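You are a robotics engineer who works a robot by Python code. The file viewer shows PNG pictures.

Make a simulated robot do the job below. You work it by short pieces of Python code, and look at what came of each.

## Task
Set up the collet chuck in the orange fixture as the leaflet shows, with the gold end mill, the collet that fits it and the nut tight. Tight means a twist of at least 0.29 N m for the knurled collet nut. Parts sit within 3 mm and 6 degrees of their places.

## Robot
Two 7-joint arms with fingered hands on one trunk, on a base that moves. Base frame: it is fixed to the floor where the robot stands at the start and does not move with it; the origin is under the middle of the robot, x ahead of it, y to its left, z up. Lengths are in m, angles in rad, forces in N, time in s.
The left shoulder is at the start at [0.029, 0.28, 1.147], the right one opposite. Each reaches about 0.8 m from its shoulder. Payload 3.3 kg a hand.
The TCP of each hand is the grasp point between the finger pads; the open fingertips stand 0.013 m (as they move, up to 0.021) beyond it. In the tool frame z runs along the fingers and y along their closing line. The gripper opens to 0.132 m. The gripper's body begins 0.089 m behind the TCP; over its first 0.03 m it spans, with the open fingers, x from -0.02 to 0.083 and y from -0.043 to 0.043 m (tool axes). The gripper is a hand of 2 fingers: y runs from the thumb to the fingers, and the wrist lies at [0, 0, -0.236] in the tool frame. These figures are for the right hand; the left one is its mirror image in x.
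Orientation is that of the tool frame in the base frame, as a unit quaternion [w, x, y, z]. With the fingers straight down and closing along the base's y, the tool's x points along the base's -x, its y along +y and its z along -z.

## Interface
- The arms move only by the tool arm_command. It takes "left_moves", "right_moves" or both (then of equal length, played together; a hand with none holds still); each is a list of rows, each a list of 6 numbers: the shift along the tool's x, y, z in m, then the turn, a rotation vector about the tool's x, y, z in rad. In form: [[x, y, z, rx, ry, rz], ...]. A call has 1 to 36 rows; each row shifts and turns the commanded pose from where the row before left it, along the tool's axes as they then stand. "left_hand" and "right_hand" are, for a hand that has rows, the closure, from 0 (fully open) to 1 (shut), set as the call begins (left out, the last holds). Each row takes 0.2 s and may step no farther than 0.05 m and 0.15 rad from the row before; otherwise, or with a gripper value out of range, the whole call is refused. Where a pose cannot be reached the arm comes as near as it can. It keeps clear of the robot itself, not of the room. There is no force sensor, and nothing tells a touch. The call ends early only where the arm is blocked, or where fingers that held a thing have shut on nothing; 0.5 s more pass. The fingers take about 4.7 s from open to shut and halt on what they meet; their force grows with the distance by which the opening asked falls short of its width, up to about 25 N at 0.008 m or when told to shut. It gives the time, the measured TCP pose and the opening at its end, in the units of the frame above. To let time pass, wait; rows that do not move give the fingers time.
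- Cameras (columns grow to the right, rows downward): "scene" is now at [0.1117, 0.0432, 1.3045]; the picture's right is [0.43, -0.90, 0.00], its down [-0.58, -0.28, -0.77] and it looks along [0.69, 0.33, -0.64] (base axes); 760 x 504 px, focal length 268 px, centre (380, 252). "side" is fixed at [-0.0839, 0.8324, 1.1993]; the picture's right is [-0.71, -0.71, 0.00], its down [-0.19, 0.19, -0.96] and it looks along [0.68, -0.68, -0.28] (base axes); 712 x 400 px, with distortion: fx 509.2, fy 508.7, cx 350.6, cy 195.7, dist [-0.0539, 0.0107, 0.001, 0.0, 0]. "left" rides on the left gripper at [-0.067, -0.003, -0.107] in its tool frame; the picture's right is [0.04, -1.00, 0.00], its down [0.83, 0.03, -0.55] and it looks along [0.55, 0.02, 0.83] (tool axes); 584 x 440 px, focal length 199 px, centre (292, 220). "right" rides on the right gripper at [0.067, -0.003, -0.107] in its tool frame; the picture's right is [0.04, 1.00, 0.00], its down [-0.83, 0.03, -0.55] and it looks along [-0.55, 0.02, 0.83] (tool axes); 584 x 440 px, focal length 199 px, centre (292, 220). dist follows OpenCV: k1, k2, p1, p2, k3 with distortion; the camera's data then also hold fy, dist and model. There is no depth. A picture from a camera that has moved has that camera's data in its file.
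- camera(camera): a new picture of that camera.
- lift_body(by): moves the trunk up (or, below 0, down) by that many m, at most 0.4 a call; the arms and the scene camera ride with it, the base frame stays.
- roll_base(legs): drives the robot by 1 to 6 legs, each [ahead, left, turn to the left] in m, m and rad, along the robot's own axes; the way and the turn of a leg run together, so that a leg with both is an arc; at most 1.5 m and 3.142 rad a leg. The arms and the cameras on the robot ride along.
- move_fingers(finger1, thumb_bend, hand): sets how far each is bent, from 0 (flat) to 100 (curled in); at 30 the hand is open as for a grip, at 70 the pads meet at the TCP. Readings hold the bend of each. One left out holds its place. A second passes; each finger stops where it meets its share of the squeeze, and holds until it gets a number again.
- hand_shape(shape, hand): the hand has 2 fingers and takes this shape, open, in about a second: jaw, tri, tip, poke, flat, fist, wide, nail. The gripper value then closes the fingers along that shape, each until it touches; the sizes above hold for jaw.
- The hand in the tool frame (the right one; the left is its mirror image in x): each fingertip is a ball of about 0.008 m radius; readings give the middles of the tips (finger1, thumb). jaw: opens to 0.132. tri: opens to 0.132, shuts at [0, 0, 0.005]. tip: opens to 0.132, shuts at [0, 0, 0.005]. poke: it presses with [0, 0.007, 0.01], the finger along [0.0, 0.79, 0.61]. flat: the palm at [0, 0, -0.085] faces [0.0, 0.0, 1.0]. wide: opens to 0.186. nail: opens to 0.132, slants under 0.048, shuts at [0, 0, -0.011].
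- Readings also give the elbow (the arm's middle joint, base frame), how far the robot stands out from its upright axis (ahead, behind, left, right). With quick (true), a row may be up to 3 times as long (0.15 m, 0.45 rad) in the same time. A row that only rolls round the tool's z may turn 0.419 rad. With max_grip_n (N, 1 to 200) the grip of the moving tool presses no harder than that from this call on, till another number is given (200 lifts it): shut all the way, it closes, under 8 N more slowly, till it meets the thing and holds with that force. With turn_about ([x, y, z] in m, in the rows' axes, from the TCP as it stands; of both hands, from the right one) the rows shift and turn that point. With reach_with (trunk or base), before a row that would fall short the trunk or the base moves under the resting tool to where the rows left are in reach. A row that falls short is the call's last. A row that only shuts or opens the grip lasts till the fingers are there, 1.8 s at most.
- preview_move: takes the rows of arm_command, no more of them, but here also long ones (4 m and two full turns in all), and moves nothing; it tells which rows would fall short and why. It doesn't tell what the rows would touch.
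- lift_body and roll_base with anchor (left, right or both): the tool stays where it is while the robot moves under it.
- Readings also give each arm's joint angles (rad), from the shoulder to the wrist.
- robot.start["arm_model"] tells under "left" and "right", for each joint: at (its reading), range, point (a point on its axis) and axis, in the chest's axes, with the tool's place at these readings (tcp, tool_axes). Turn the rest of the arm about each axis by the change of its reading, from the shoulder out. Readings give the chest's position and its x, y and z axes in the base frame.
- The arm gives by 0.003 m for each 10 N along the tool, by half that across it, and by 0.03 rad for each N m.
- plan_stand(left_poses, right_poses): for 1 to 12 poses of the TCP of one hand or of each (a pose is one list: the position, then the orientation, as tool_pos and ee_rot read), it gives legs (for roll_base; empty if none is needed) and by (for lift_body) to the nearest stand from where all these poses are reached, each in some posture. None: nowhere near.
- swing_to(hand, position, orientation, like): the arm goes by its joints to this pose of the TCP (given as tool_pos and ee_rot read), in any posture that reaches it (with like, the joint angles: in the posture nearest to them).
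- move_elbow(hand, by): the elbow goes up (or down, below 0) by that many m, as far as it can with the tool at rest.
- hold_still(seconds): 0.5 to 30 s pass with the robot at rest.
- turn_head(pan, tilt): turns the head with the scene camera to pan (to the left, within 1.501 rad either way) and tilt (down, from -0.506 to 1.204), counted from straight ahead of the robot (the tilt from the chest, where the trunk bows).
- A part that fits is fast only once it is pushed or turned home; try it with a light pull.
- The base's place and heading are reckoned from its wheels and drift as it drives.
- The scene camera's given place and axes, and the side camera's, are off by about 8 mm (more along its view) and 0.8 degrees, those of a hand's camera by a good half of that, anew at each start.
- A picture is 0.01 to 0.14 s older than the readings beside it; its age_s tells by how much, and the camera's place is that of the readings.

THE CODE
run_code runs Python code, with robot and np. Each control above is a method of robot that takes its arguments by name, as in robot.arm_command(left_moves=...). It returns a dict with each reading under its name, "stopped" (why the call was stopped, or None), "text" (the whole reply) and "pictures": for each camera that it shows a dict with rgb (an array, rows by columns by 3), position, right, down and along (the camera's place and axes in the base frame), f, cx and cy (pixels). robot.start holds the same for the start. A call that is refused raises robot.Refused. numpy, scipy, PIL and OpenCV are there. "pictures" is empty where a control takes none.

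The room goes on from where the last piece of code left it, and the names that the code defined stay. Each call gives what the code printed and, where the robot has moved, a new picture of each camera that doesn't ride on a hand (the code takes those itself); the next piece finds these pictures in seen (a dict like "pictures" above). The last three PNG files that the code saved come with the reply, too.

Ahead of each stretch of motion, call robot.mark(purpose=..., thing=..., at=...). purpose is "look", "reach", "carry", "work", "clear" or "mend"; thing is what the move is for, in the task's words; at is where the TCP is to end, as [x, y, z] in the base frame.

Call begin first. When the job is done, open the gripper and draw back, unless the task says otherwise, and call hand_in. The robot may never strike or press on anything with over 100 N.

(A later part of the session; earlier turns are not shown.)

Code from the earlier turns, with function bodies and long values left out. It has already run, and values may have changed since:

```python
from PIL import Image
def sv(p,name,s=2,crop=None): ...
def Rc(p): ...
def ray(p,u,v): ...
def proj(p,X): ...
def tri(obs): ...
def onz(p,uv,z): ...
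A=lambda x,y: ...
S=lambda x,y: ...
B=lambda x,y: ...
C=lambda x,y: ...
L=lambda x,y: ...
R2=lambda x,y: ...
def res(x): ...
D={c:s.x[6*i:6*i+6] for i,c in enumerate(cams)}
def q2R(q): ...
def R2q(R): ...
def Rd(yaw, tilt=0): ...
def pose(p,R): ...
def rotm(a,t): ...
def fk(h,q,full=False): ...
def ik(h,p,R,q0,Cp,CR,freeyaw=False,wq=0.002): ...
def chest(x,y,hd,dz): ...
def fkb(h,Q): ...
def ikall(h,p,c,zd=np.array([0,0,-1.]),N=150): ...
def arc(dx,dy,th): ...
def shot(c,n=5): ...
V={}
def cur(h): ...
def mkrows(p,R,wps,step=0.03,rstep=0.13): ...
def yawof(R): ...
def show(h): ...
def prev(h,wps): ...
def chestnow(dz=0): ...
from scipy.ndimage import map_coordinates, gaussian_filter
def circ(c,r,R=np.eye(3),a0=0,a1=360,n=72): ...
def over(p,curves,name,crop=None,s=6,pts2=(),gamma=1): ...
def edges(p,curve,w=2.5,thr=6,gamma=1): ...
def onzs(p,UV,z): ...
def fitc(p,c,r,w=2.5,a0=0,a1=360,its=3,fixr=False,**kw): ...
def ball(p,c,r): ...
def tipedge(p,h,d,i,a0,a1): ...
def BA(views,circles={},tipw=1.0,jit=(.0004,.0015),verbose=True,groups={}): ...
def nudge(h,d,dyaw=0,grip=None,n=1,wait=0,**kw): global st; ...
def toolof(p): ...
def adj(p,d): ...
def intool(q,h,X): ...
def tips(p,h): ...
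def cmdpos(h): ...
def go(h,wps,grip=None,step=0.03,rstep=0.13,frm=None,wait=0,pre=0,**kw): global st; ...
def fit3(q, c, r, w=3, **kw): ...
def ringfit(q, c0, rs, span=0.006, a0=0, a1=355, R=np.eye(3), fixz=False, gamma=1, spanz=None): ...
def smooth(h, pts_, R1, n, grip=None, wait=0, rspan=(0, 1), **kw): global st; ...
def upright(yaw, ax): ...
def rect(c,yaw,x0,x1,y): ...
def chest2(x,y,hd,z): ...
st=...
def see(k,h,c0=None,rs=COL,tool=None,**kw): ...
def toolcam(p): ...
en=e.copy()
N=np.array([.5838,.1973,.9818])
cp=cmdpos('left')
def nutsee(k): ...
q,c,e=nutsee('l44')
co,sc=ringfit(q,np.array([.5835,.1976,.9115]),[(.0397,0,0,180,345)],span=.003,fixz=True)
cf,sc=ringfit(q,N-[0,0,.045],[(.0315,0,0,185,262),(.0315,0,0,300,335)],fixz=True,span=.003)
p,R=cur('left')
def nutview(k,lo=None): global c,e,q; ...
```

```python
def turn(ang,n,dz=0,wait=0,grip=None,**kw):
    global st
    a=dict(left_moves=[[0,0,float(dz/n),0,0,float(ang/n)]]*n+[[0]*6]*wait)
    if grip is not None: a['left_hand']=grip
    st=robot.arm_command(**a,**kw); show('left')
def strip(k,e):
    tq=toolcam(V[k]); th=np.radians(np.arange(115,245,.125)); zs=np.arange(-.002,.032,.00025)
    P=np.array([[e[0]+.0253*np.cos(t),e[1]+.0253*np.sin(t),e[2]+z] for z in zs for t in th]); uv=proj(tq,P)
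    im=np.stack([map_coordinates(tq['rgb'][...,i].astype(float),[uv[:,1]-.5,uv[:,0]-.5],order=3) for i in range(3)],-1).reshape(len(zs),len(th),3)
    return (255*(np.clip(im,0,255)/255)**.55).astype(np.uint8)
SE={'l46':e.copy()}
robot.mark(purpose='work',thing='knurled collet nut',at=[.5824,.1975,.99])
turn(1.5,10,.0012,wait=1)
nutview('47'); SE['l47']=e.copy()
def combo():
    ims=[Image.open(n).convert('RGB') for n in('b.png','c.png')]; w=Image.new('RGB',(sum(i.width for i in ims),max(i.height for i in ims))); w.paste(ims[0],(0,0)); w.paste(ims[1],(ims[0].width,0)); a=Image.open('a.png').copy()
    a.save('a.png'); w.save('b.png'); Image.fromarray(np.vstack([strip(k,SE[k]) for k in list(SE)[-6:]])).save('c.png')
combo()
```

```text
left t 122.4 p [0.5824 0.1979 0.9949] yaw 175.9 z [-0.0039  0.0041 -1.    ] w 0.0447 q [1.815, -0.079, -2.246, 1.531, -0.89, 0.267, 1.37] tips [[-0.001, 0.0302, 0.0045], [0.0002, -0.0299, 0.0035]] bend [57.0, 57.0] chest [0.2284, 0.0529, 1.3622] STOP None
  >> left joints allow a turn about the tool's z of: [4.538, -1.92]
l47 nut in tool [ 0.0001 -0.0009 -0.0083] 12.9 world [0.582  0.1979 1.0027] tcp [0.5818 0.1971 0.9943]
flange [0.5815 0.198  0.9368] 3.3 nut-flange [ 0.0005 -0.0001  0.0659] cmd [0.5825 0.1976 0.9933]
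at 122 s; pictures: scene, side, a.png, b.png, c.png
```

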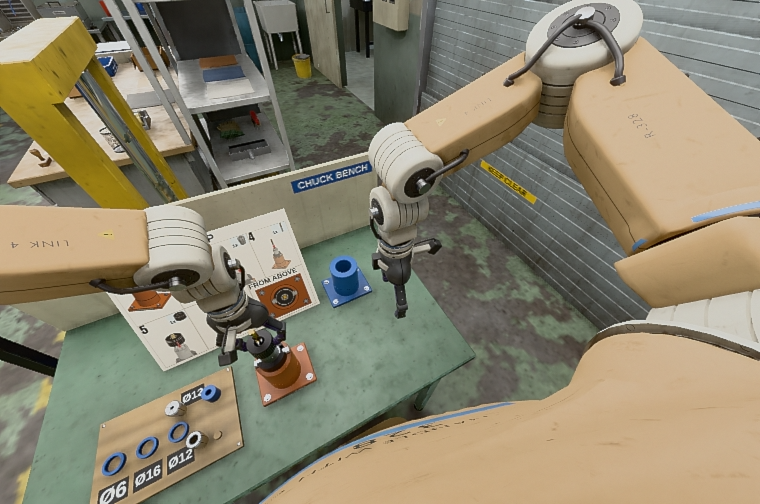

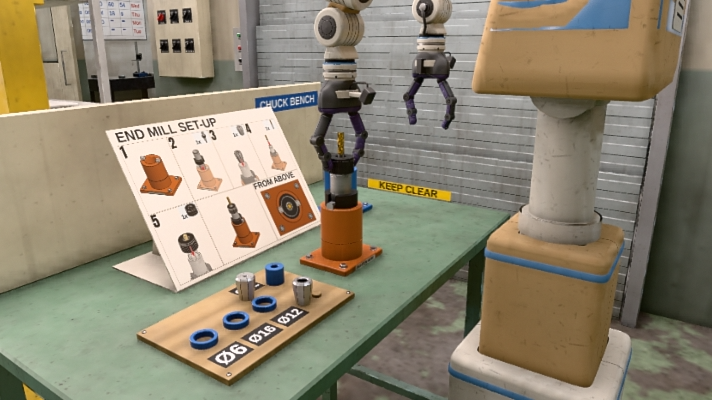

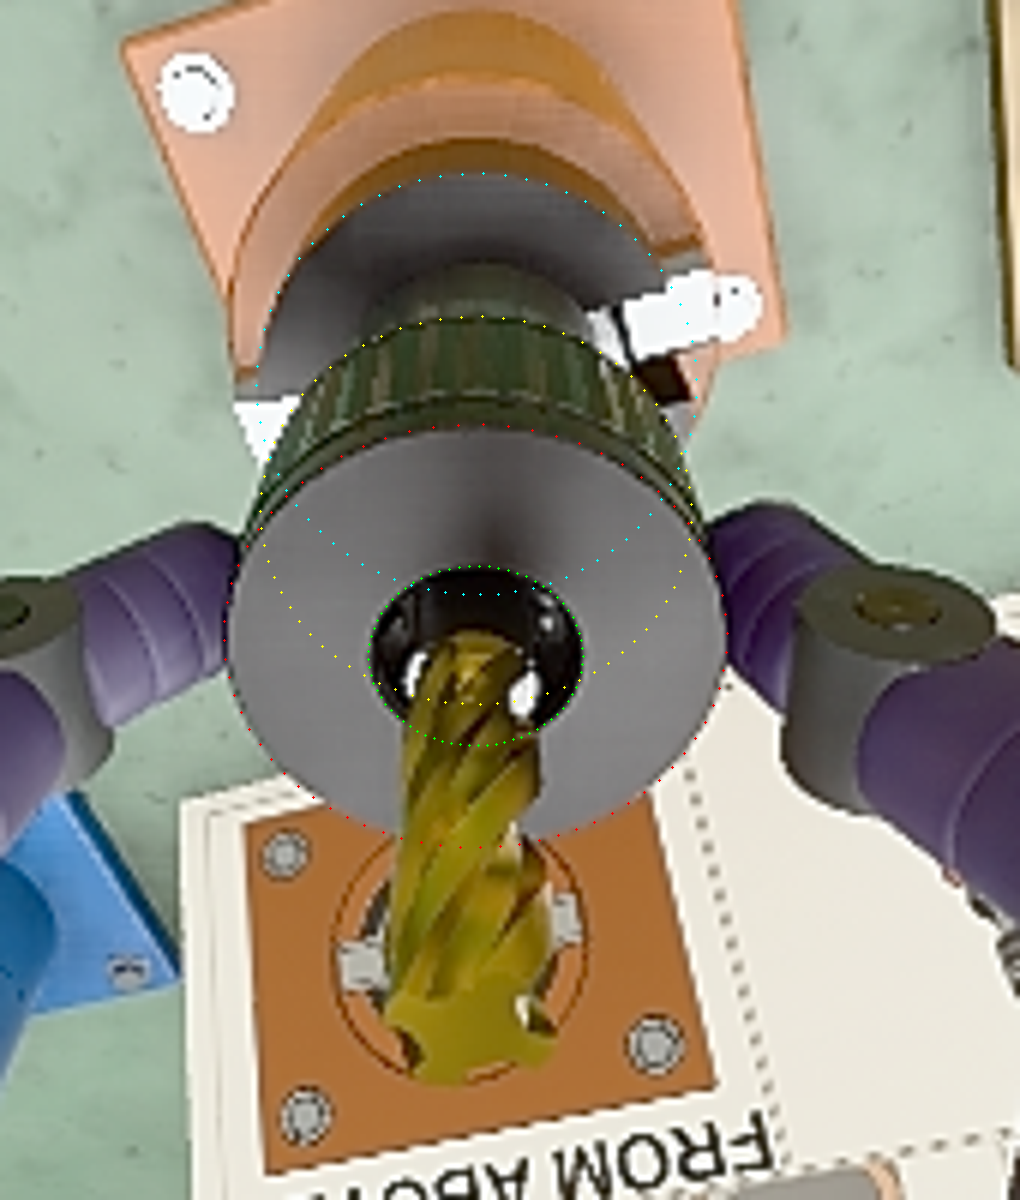

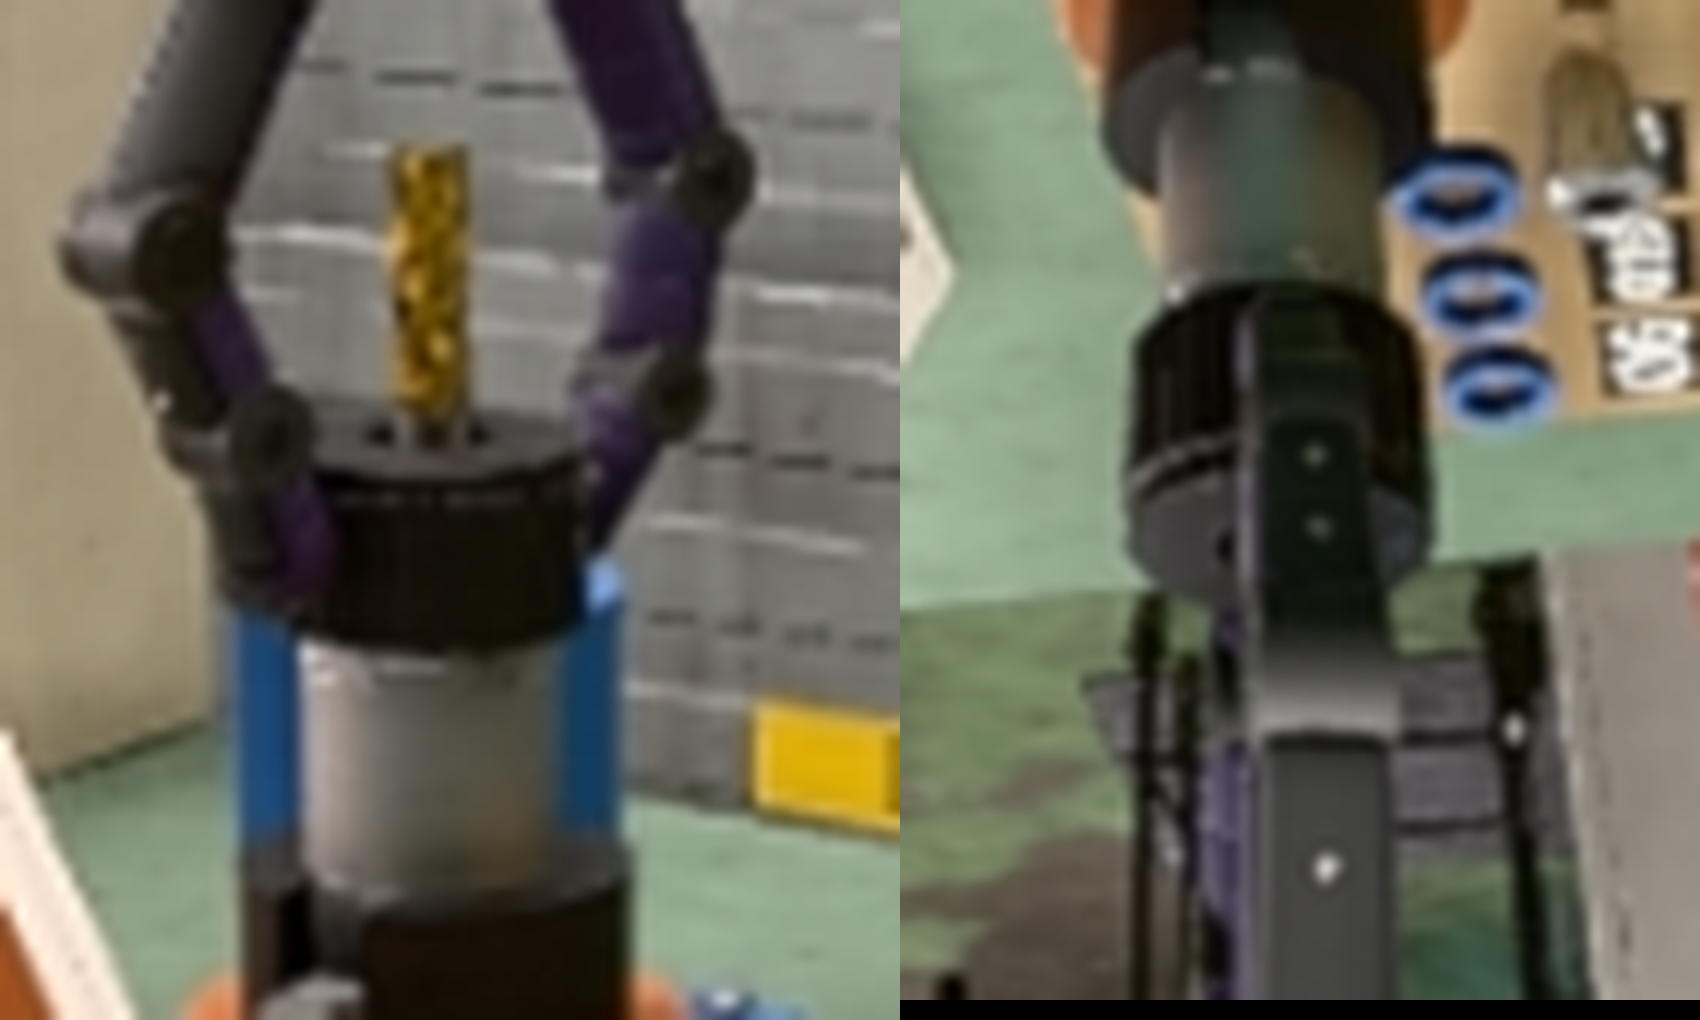

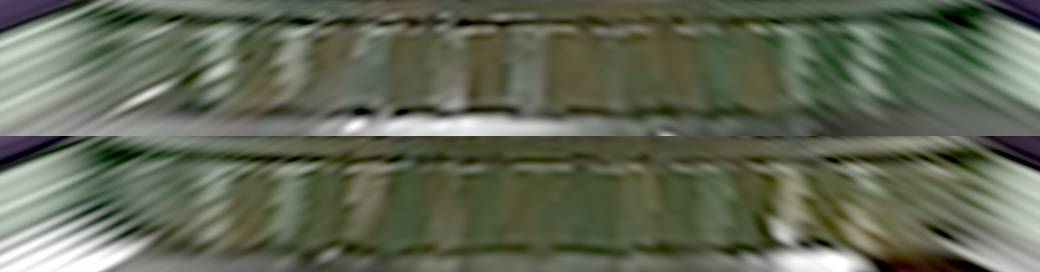

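```python
turn(4.2,28,.0014,wait=1)
nutview('48'); SE['l48']=e.copy(); combo()
```

```text
left t 128.3 p [0.5816 0.1976 0.9924] yaw -64.3 z [-0.0023  0.0038 -1.    ] w 0.0447 q [1.855, -0.113, -2.33, 1.548, -0.789, 0.295, -2.768] tips [[-0.001, 0.0302, 0.0045], [0.0004, -0.0288, 0.0036]] bend [57.0, 57.0] chest [0.2289, 0.0533, 1.3639] STOP None
  >> left joints allow a turn about the tool's z of: [0.349, -6.109]
l48 nut in tool [ 0.0002 -0.0004 -0.0088] 12.3 world [0.5809 0.1964 1.0022] tcp [0.5814 0.1964 0.9935]
flange [0.5812 0.1964 0.9368] 3.8 nut-flange [-0.0002  0.0001  0.0654] cmd [0.5824 0.1974 0.9904]
at 128 s; pictures: scene, side, a.png, b.png, c.png
```

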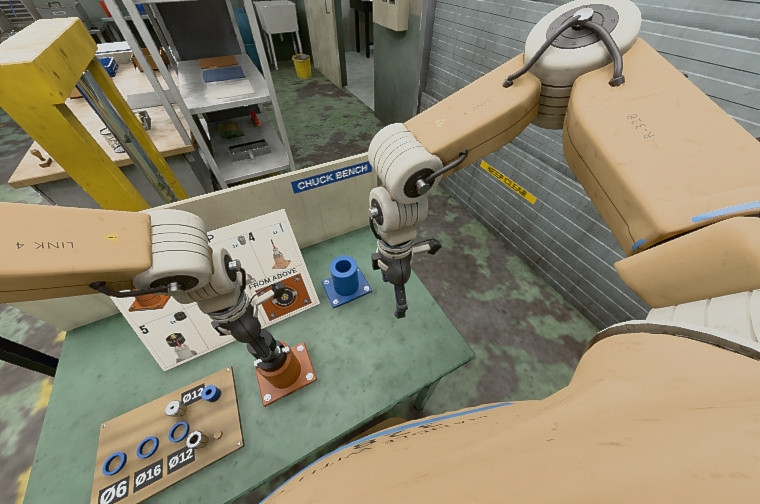

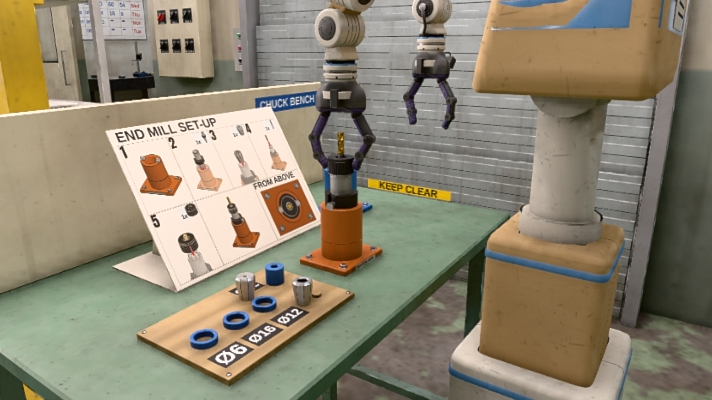

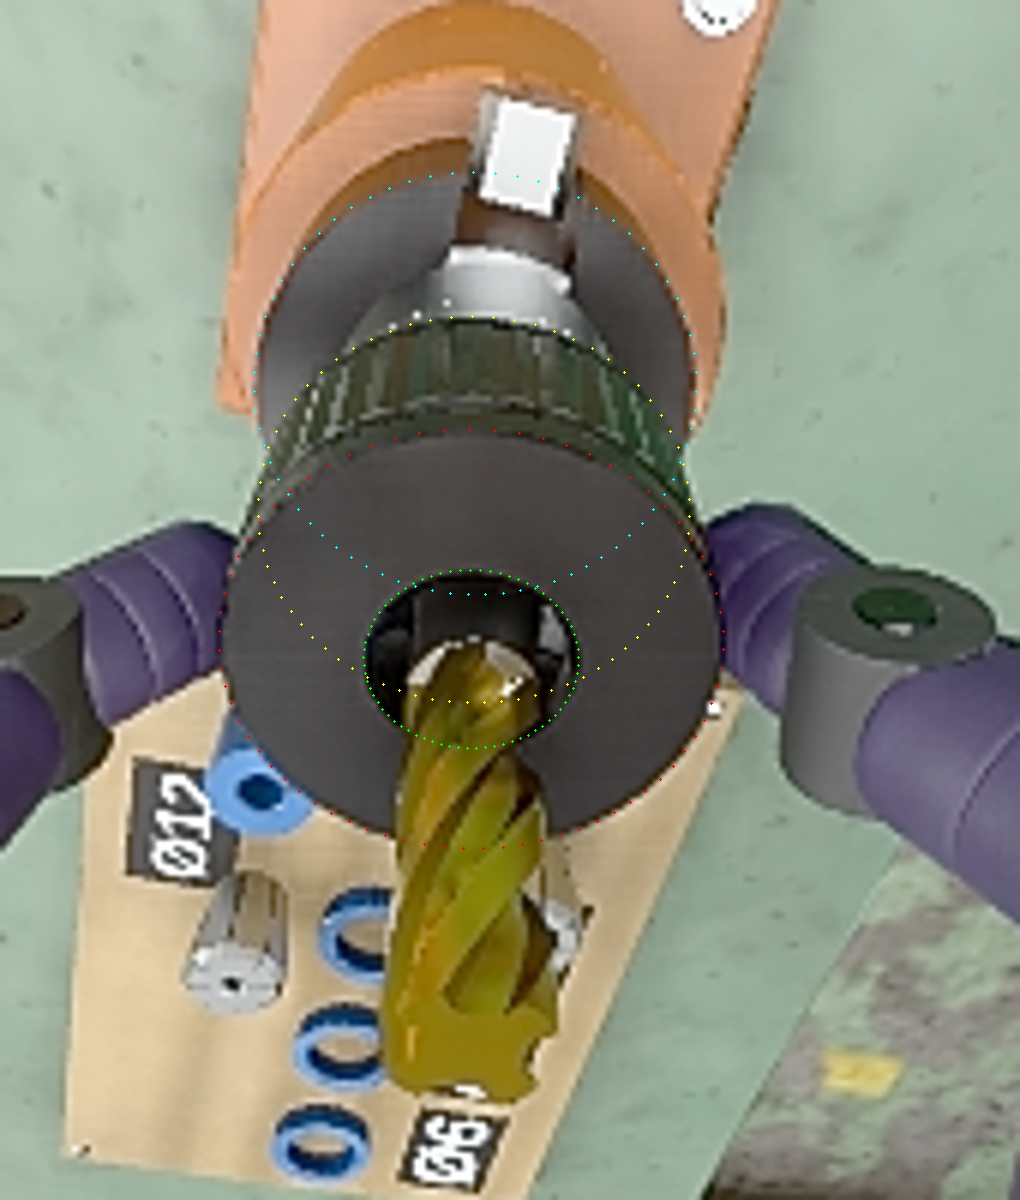

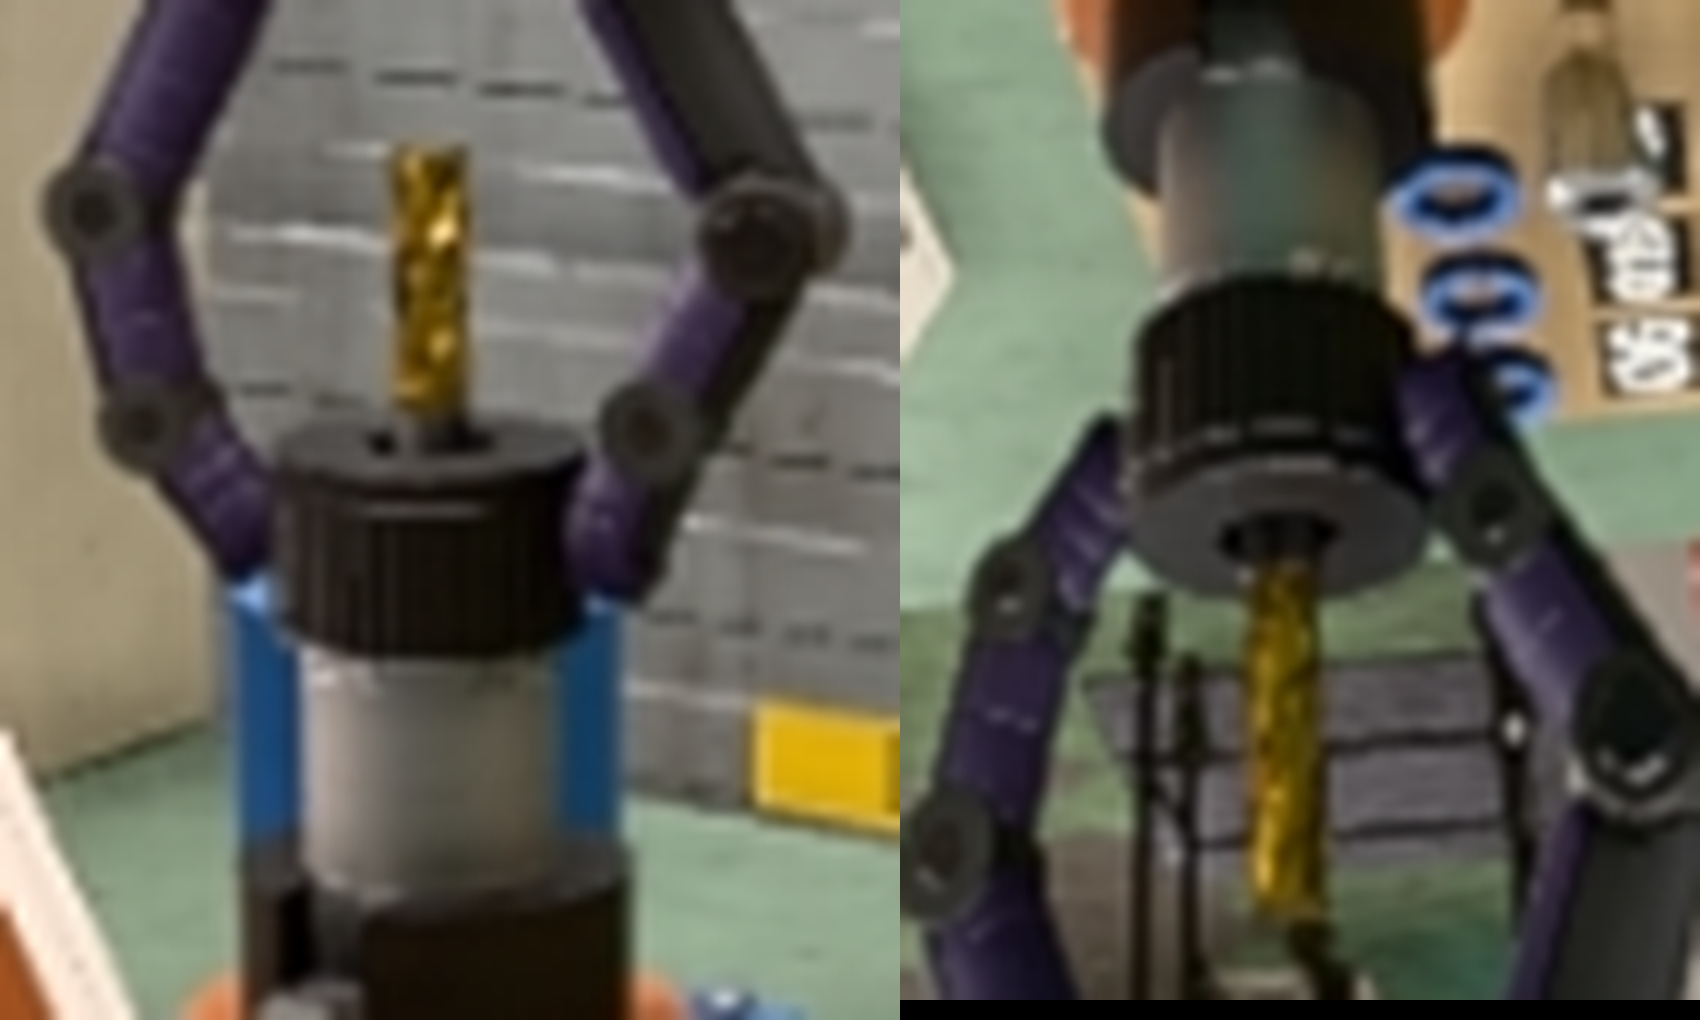

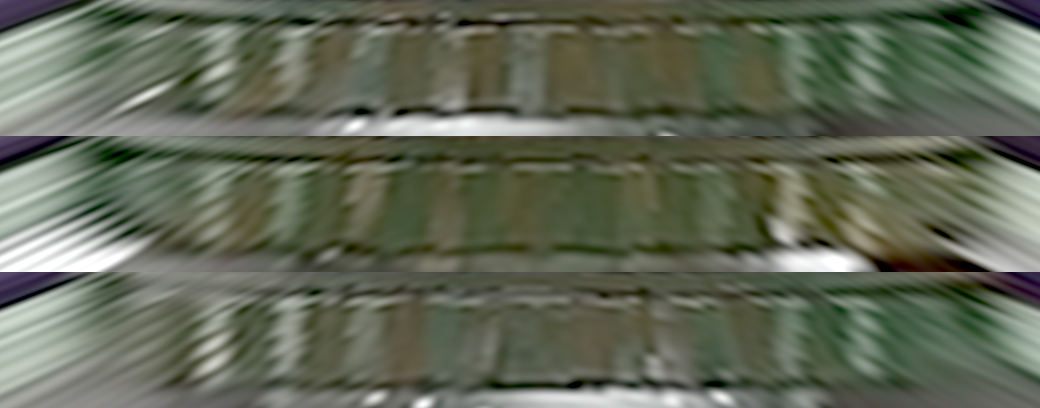

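```python
def nutz(k):
    im=V['d'+k]['rgb'].astype(float).mean(2); col=im[166:182,336:346].mean(1); lo=col[3:6].mean(); i=np.argmax(col[4:]>lo+45)+4
    v=166+i-1+(lo+45-col[i-1])/(col[i]-col[i-1])+.5; return v
print([(k,round(nutz(k),2)) for k in ['45','46','47','48']])
cyaw=262-np.degrees(5.7)
def rewind(ang,dz):
    global cyaw,st
    st=robot.arm_command(left_moves=[[0,0,0,0,0,0]],left_hand=0.5); n=int(np.ceil((ang-.15)/.41))
    st=robot.arm_command(left_moves=[[0,0,dz,0,0,-.149]]+[[0,0,0,0,0,-(ang-.149)/n]]*n); cyaw+=np.degrees(ang); show('left')
rewind(5.7,-.002)
st=robot.arm_command(left_moves=[[0]*6]*2,left_hand=1.0,max_grip_n=200); show('left')
nutview('49'); SE['l49']=e.copy(); print('side row',nutz('49'),'lag',(yawof(toolof(q)[1])-cyaw+180)%360-180)
def seg(ang,k,rate=.25):
    global st,cyaw
    n=int(np.ceil((ang-.149)/rate)); st=robot.arm_command(left_moves=[[0,0,.0015*ang/6.283,0,0,.149]]+[[0,0,0,0,0,(ang-.149)/n]]*n); cyaw-=np.degrees(ang); show('left')
    nutview(k); SE['l'+k]=e.copy(); lag=(yawof(toolof(q)[1])-cyaw+180)%360-180; print('side row',nutz(k),'lag',lag); return lag
if abs(e[0])<.0025: seg(2.85,'50')
combo()
```

```text
[('45', np.float64(172.68)), ('46', np.float64(174.82)), ('47', np.float64(174.91)), ('48', np.float64(175.34))]
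left t 132.9 p [0.5826 0.1968 0.9927] yaw -97.5 z [-0.0043 -0.0011 -1.    ] w 0.0656 q [1.599, 0.03, -1.892, 1.447, -1.255, 0.066, 2.688] tips [[0.0001, 0.0413, 0.0054], [0.0, -0.0407, 0.0038]] bend [50.0, 49.0] chest [0.2288, 0.0517, 1.3613] STOP None
  >> left joints allow a turn about the tool's z of: [5.934, -0.349]
left t 134.5 p [0.5812 0.1973 0.9923] yaw -98.0 z [-0.0043 -0.0011 -1.    ] w 0.0439 q [1.599, 0.03, -1.892, 1.452, -1.253, 0.063, 2.686] tips [[0.0004, 0.03, 0.0051], [-0.0002, -0.0293, 0.0039]] bend [57.0, 57.0] chest [0.2291, 0.0517, 1.3613] STOP None
  >> left joints allow a turn about the tool's z of: [5.934, -0.349]
l49 nut in tool [ 0.0007 -0.0004 -0.0099] 12.7 world [0.5804 0.198  1.0007] tcp [0.5807 0.1973 0.9908]
flange [0.5805 0.1976 0.9368] 3.8 nut-flange [-0.      0.0004  0.0639] cmd [0.5827 0.1974 0.9929]
side row 175.33831908831908 lag 0.08561174242885272
left t 137.3 p [0.5822 0.198  0.9917] yaw 98.9 z [-0.0015  0.0013 -1.    ] w 0.0434 q [1.794, -0.07, -2.232, 1.527, -0.906, 0.244, 0.016] tips [[-0.0003, 0.0294, 0.0053], [-0.0002, -0.0293, 0.0039]] bend [57.0, 57.0] chest [0.2295, 0.053, 1.3634] STOP None
  >> left joints allow a turn about the tool's z of: [3.142, -3.142]
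l50 nut in tool [ 0.0006 -0.0006 -0.0101] 12.9 world [0.5829 0.1955 1.0013] tcp [0.5822 0.196  0.9912]
flange [0.5829 0.1957 0.9368] 3.8 nut-flange [ 0.0001 -0.0002  0.0645] cmd [0.5827 0.1975 0.9923]
side row 175.9144781144781 lag 0.29107682279860114
at 137 s; pictures: scene, side, a.png, b.png, c.png
```

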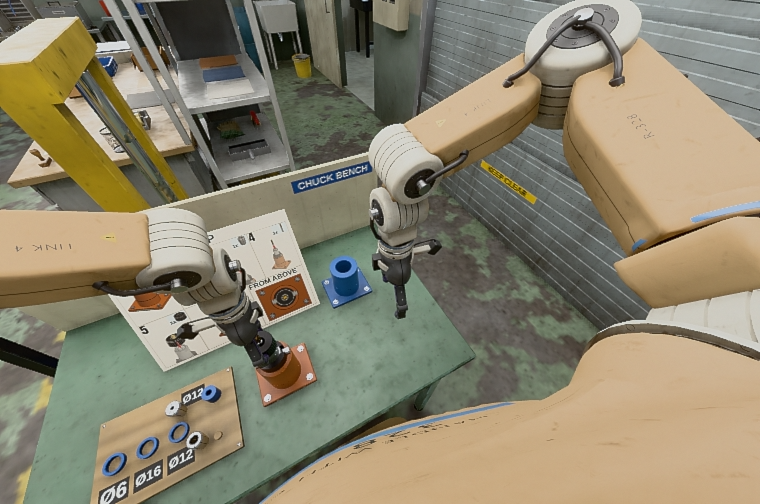

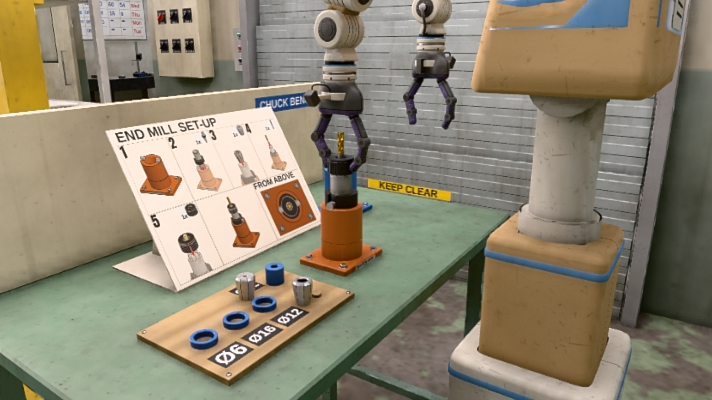

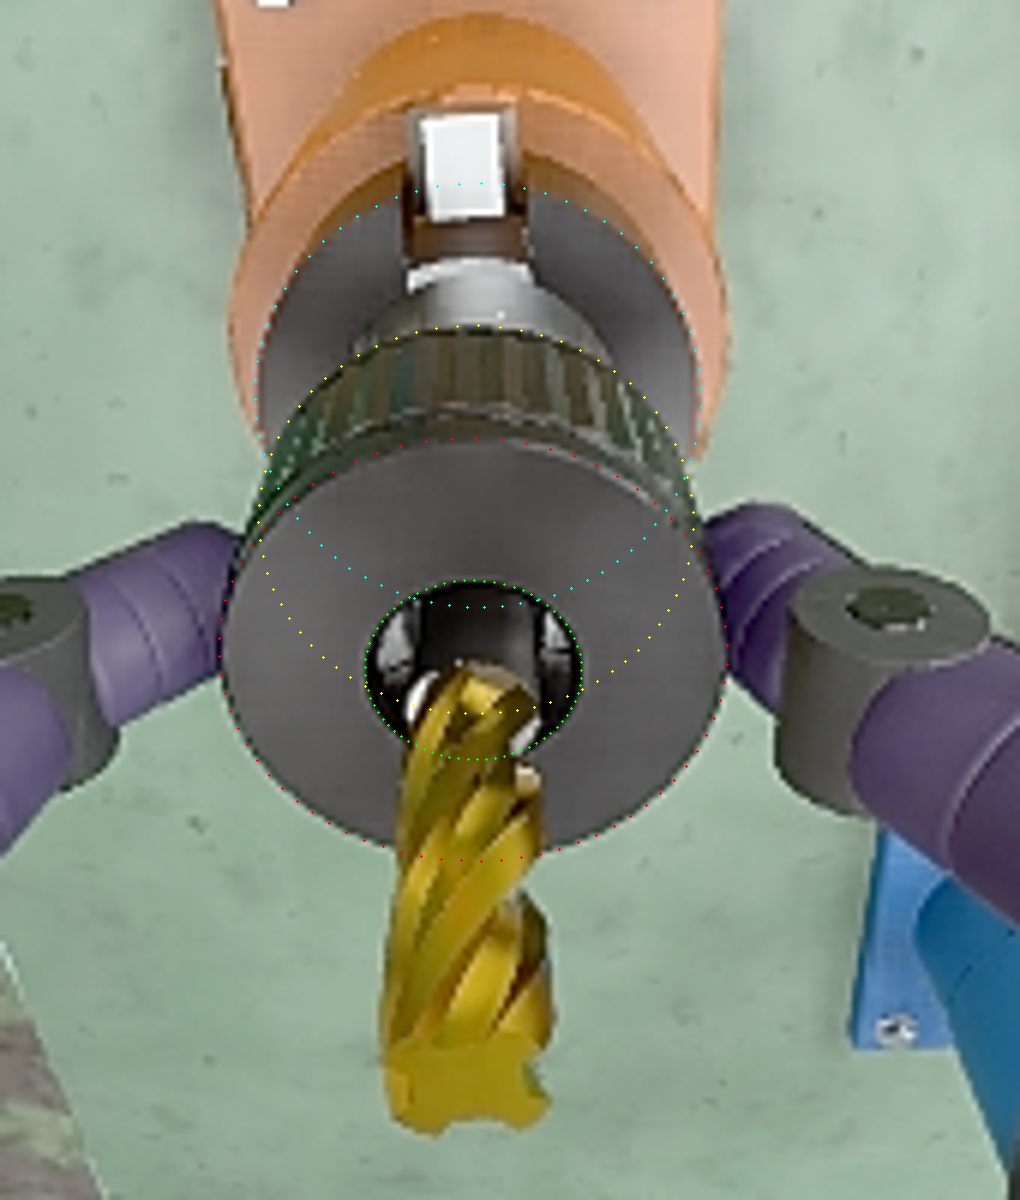

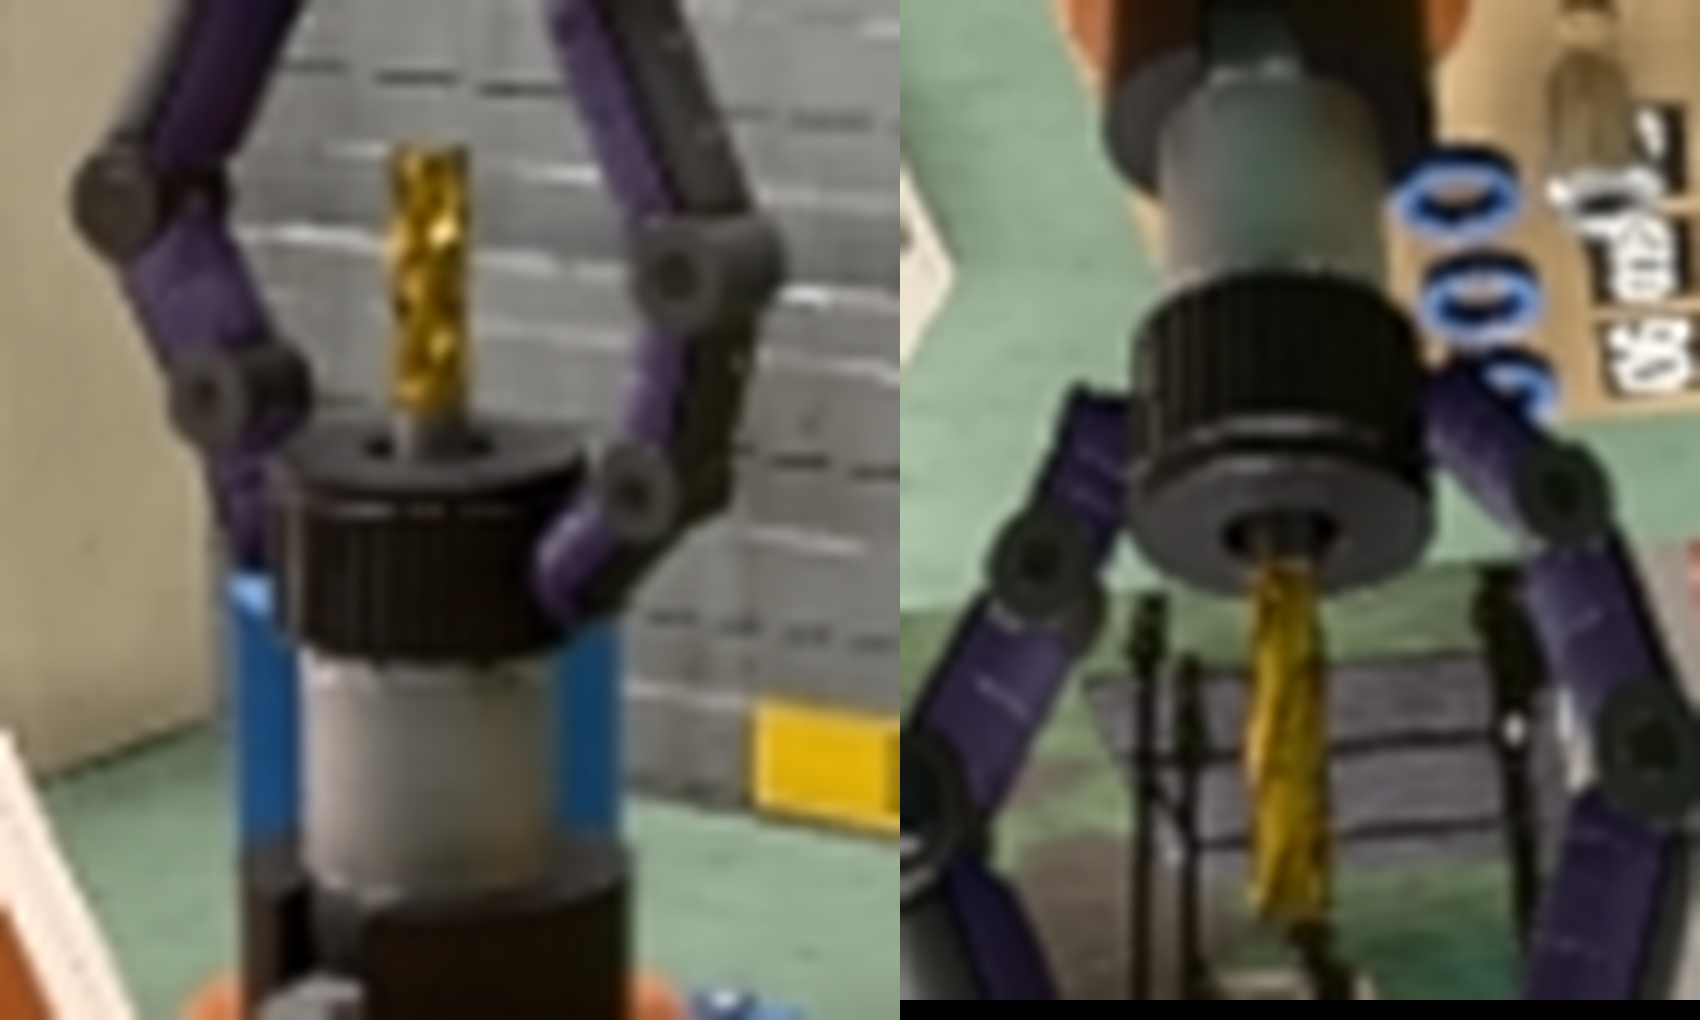

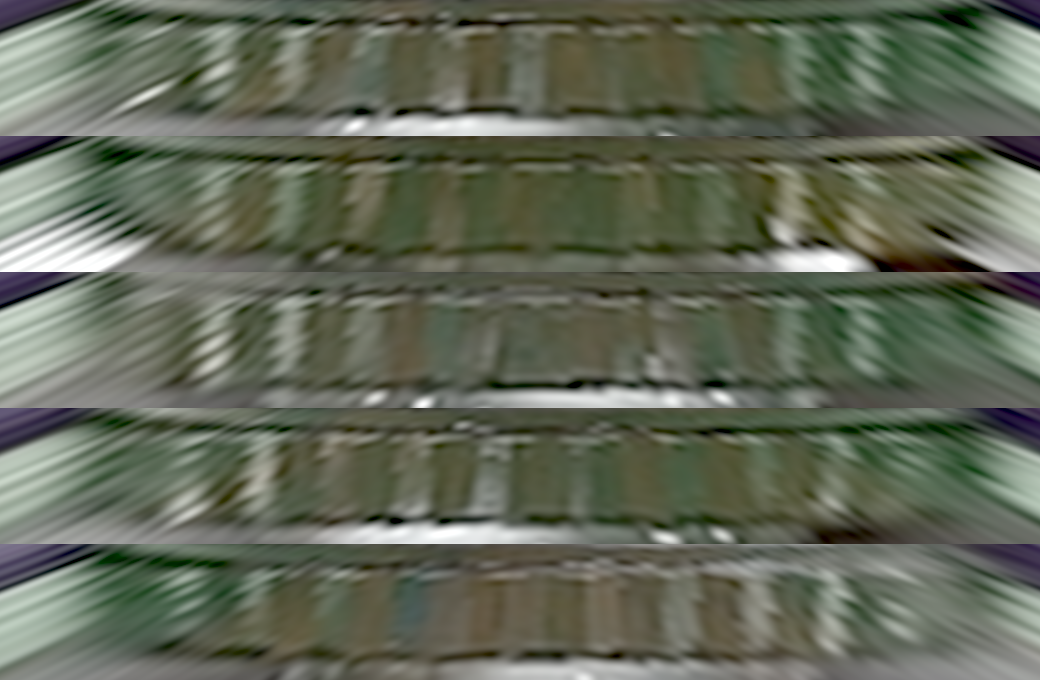

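```python
def phase(k):
    s=strip(k,SE[k]).astype(float).mean(2)[35:95].mean(0); th=np.arange(115,245,.125); s=s-gaussian_filter(s,60); w=(th>133)&(th<227); z=np.sum(s[w]*np.exp(2j*np.pi*th[w]/10)); return round(np.angle(z)/2/np.pi*10,2),round(abs(z)/w.sum(),1)
seg(2.85,'51'); print({k:phase(k) for k in SE}); combo()
```

```text
left t 140.4 p [0.5828 0.197  0.9907] yaw -64.4 z [-0.0045  0.0004 -1.    ] w 0.0436 q [1.841, -0.106, -2.321, 1.543, -0.798, 0.284, -2.78] tips [[-0.0003, 0.0294, 0.0053], [-0.0002, -0.0293, 0.0039]] bend [57.0, 57.0] chest [0.228, 0.0527, 1.3628] STOP None
  >> left joints allow a turn about the tool's z of: [0.349, -6.109]
l51 nut in tool [ 0.0007 -0.0008 -0.0099] 11.2 world [0.5819 0.1978 0.9998] tcp [0.5829 0.1976 0.9899]
flange [0.5824 0.1976 0.9368] 3.8 nut-flange [-0.0005  0.0002  0.063 ] cmd [0.5826 0.1975 0.9916]
side row 176.21513986760624 lag 0.3316828057605221
{'l46': (np.float64(2.24), np.float64(5.4)), 'l47': (np.float64(2.49), np.float64(4.5)), 'l48': (np.float64(1.77), np.float64(5.0)), 'l49': (np.float64(-2.37), np.float64(5.6)), 'l50': (np.float64(-0.8), np.float64(5.3)), 'l51': (np.float64(-2.4), np.float64(3.1))}
at 140 s; pictures: scene, side, a.png, b.png, c.png
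```

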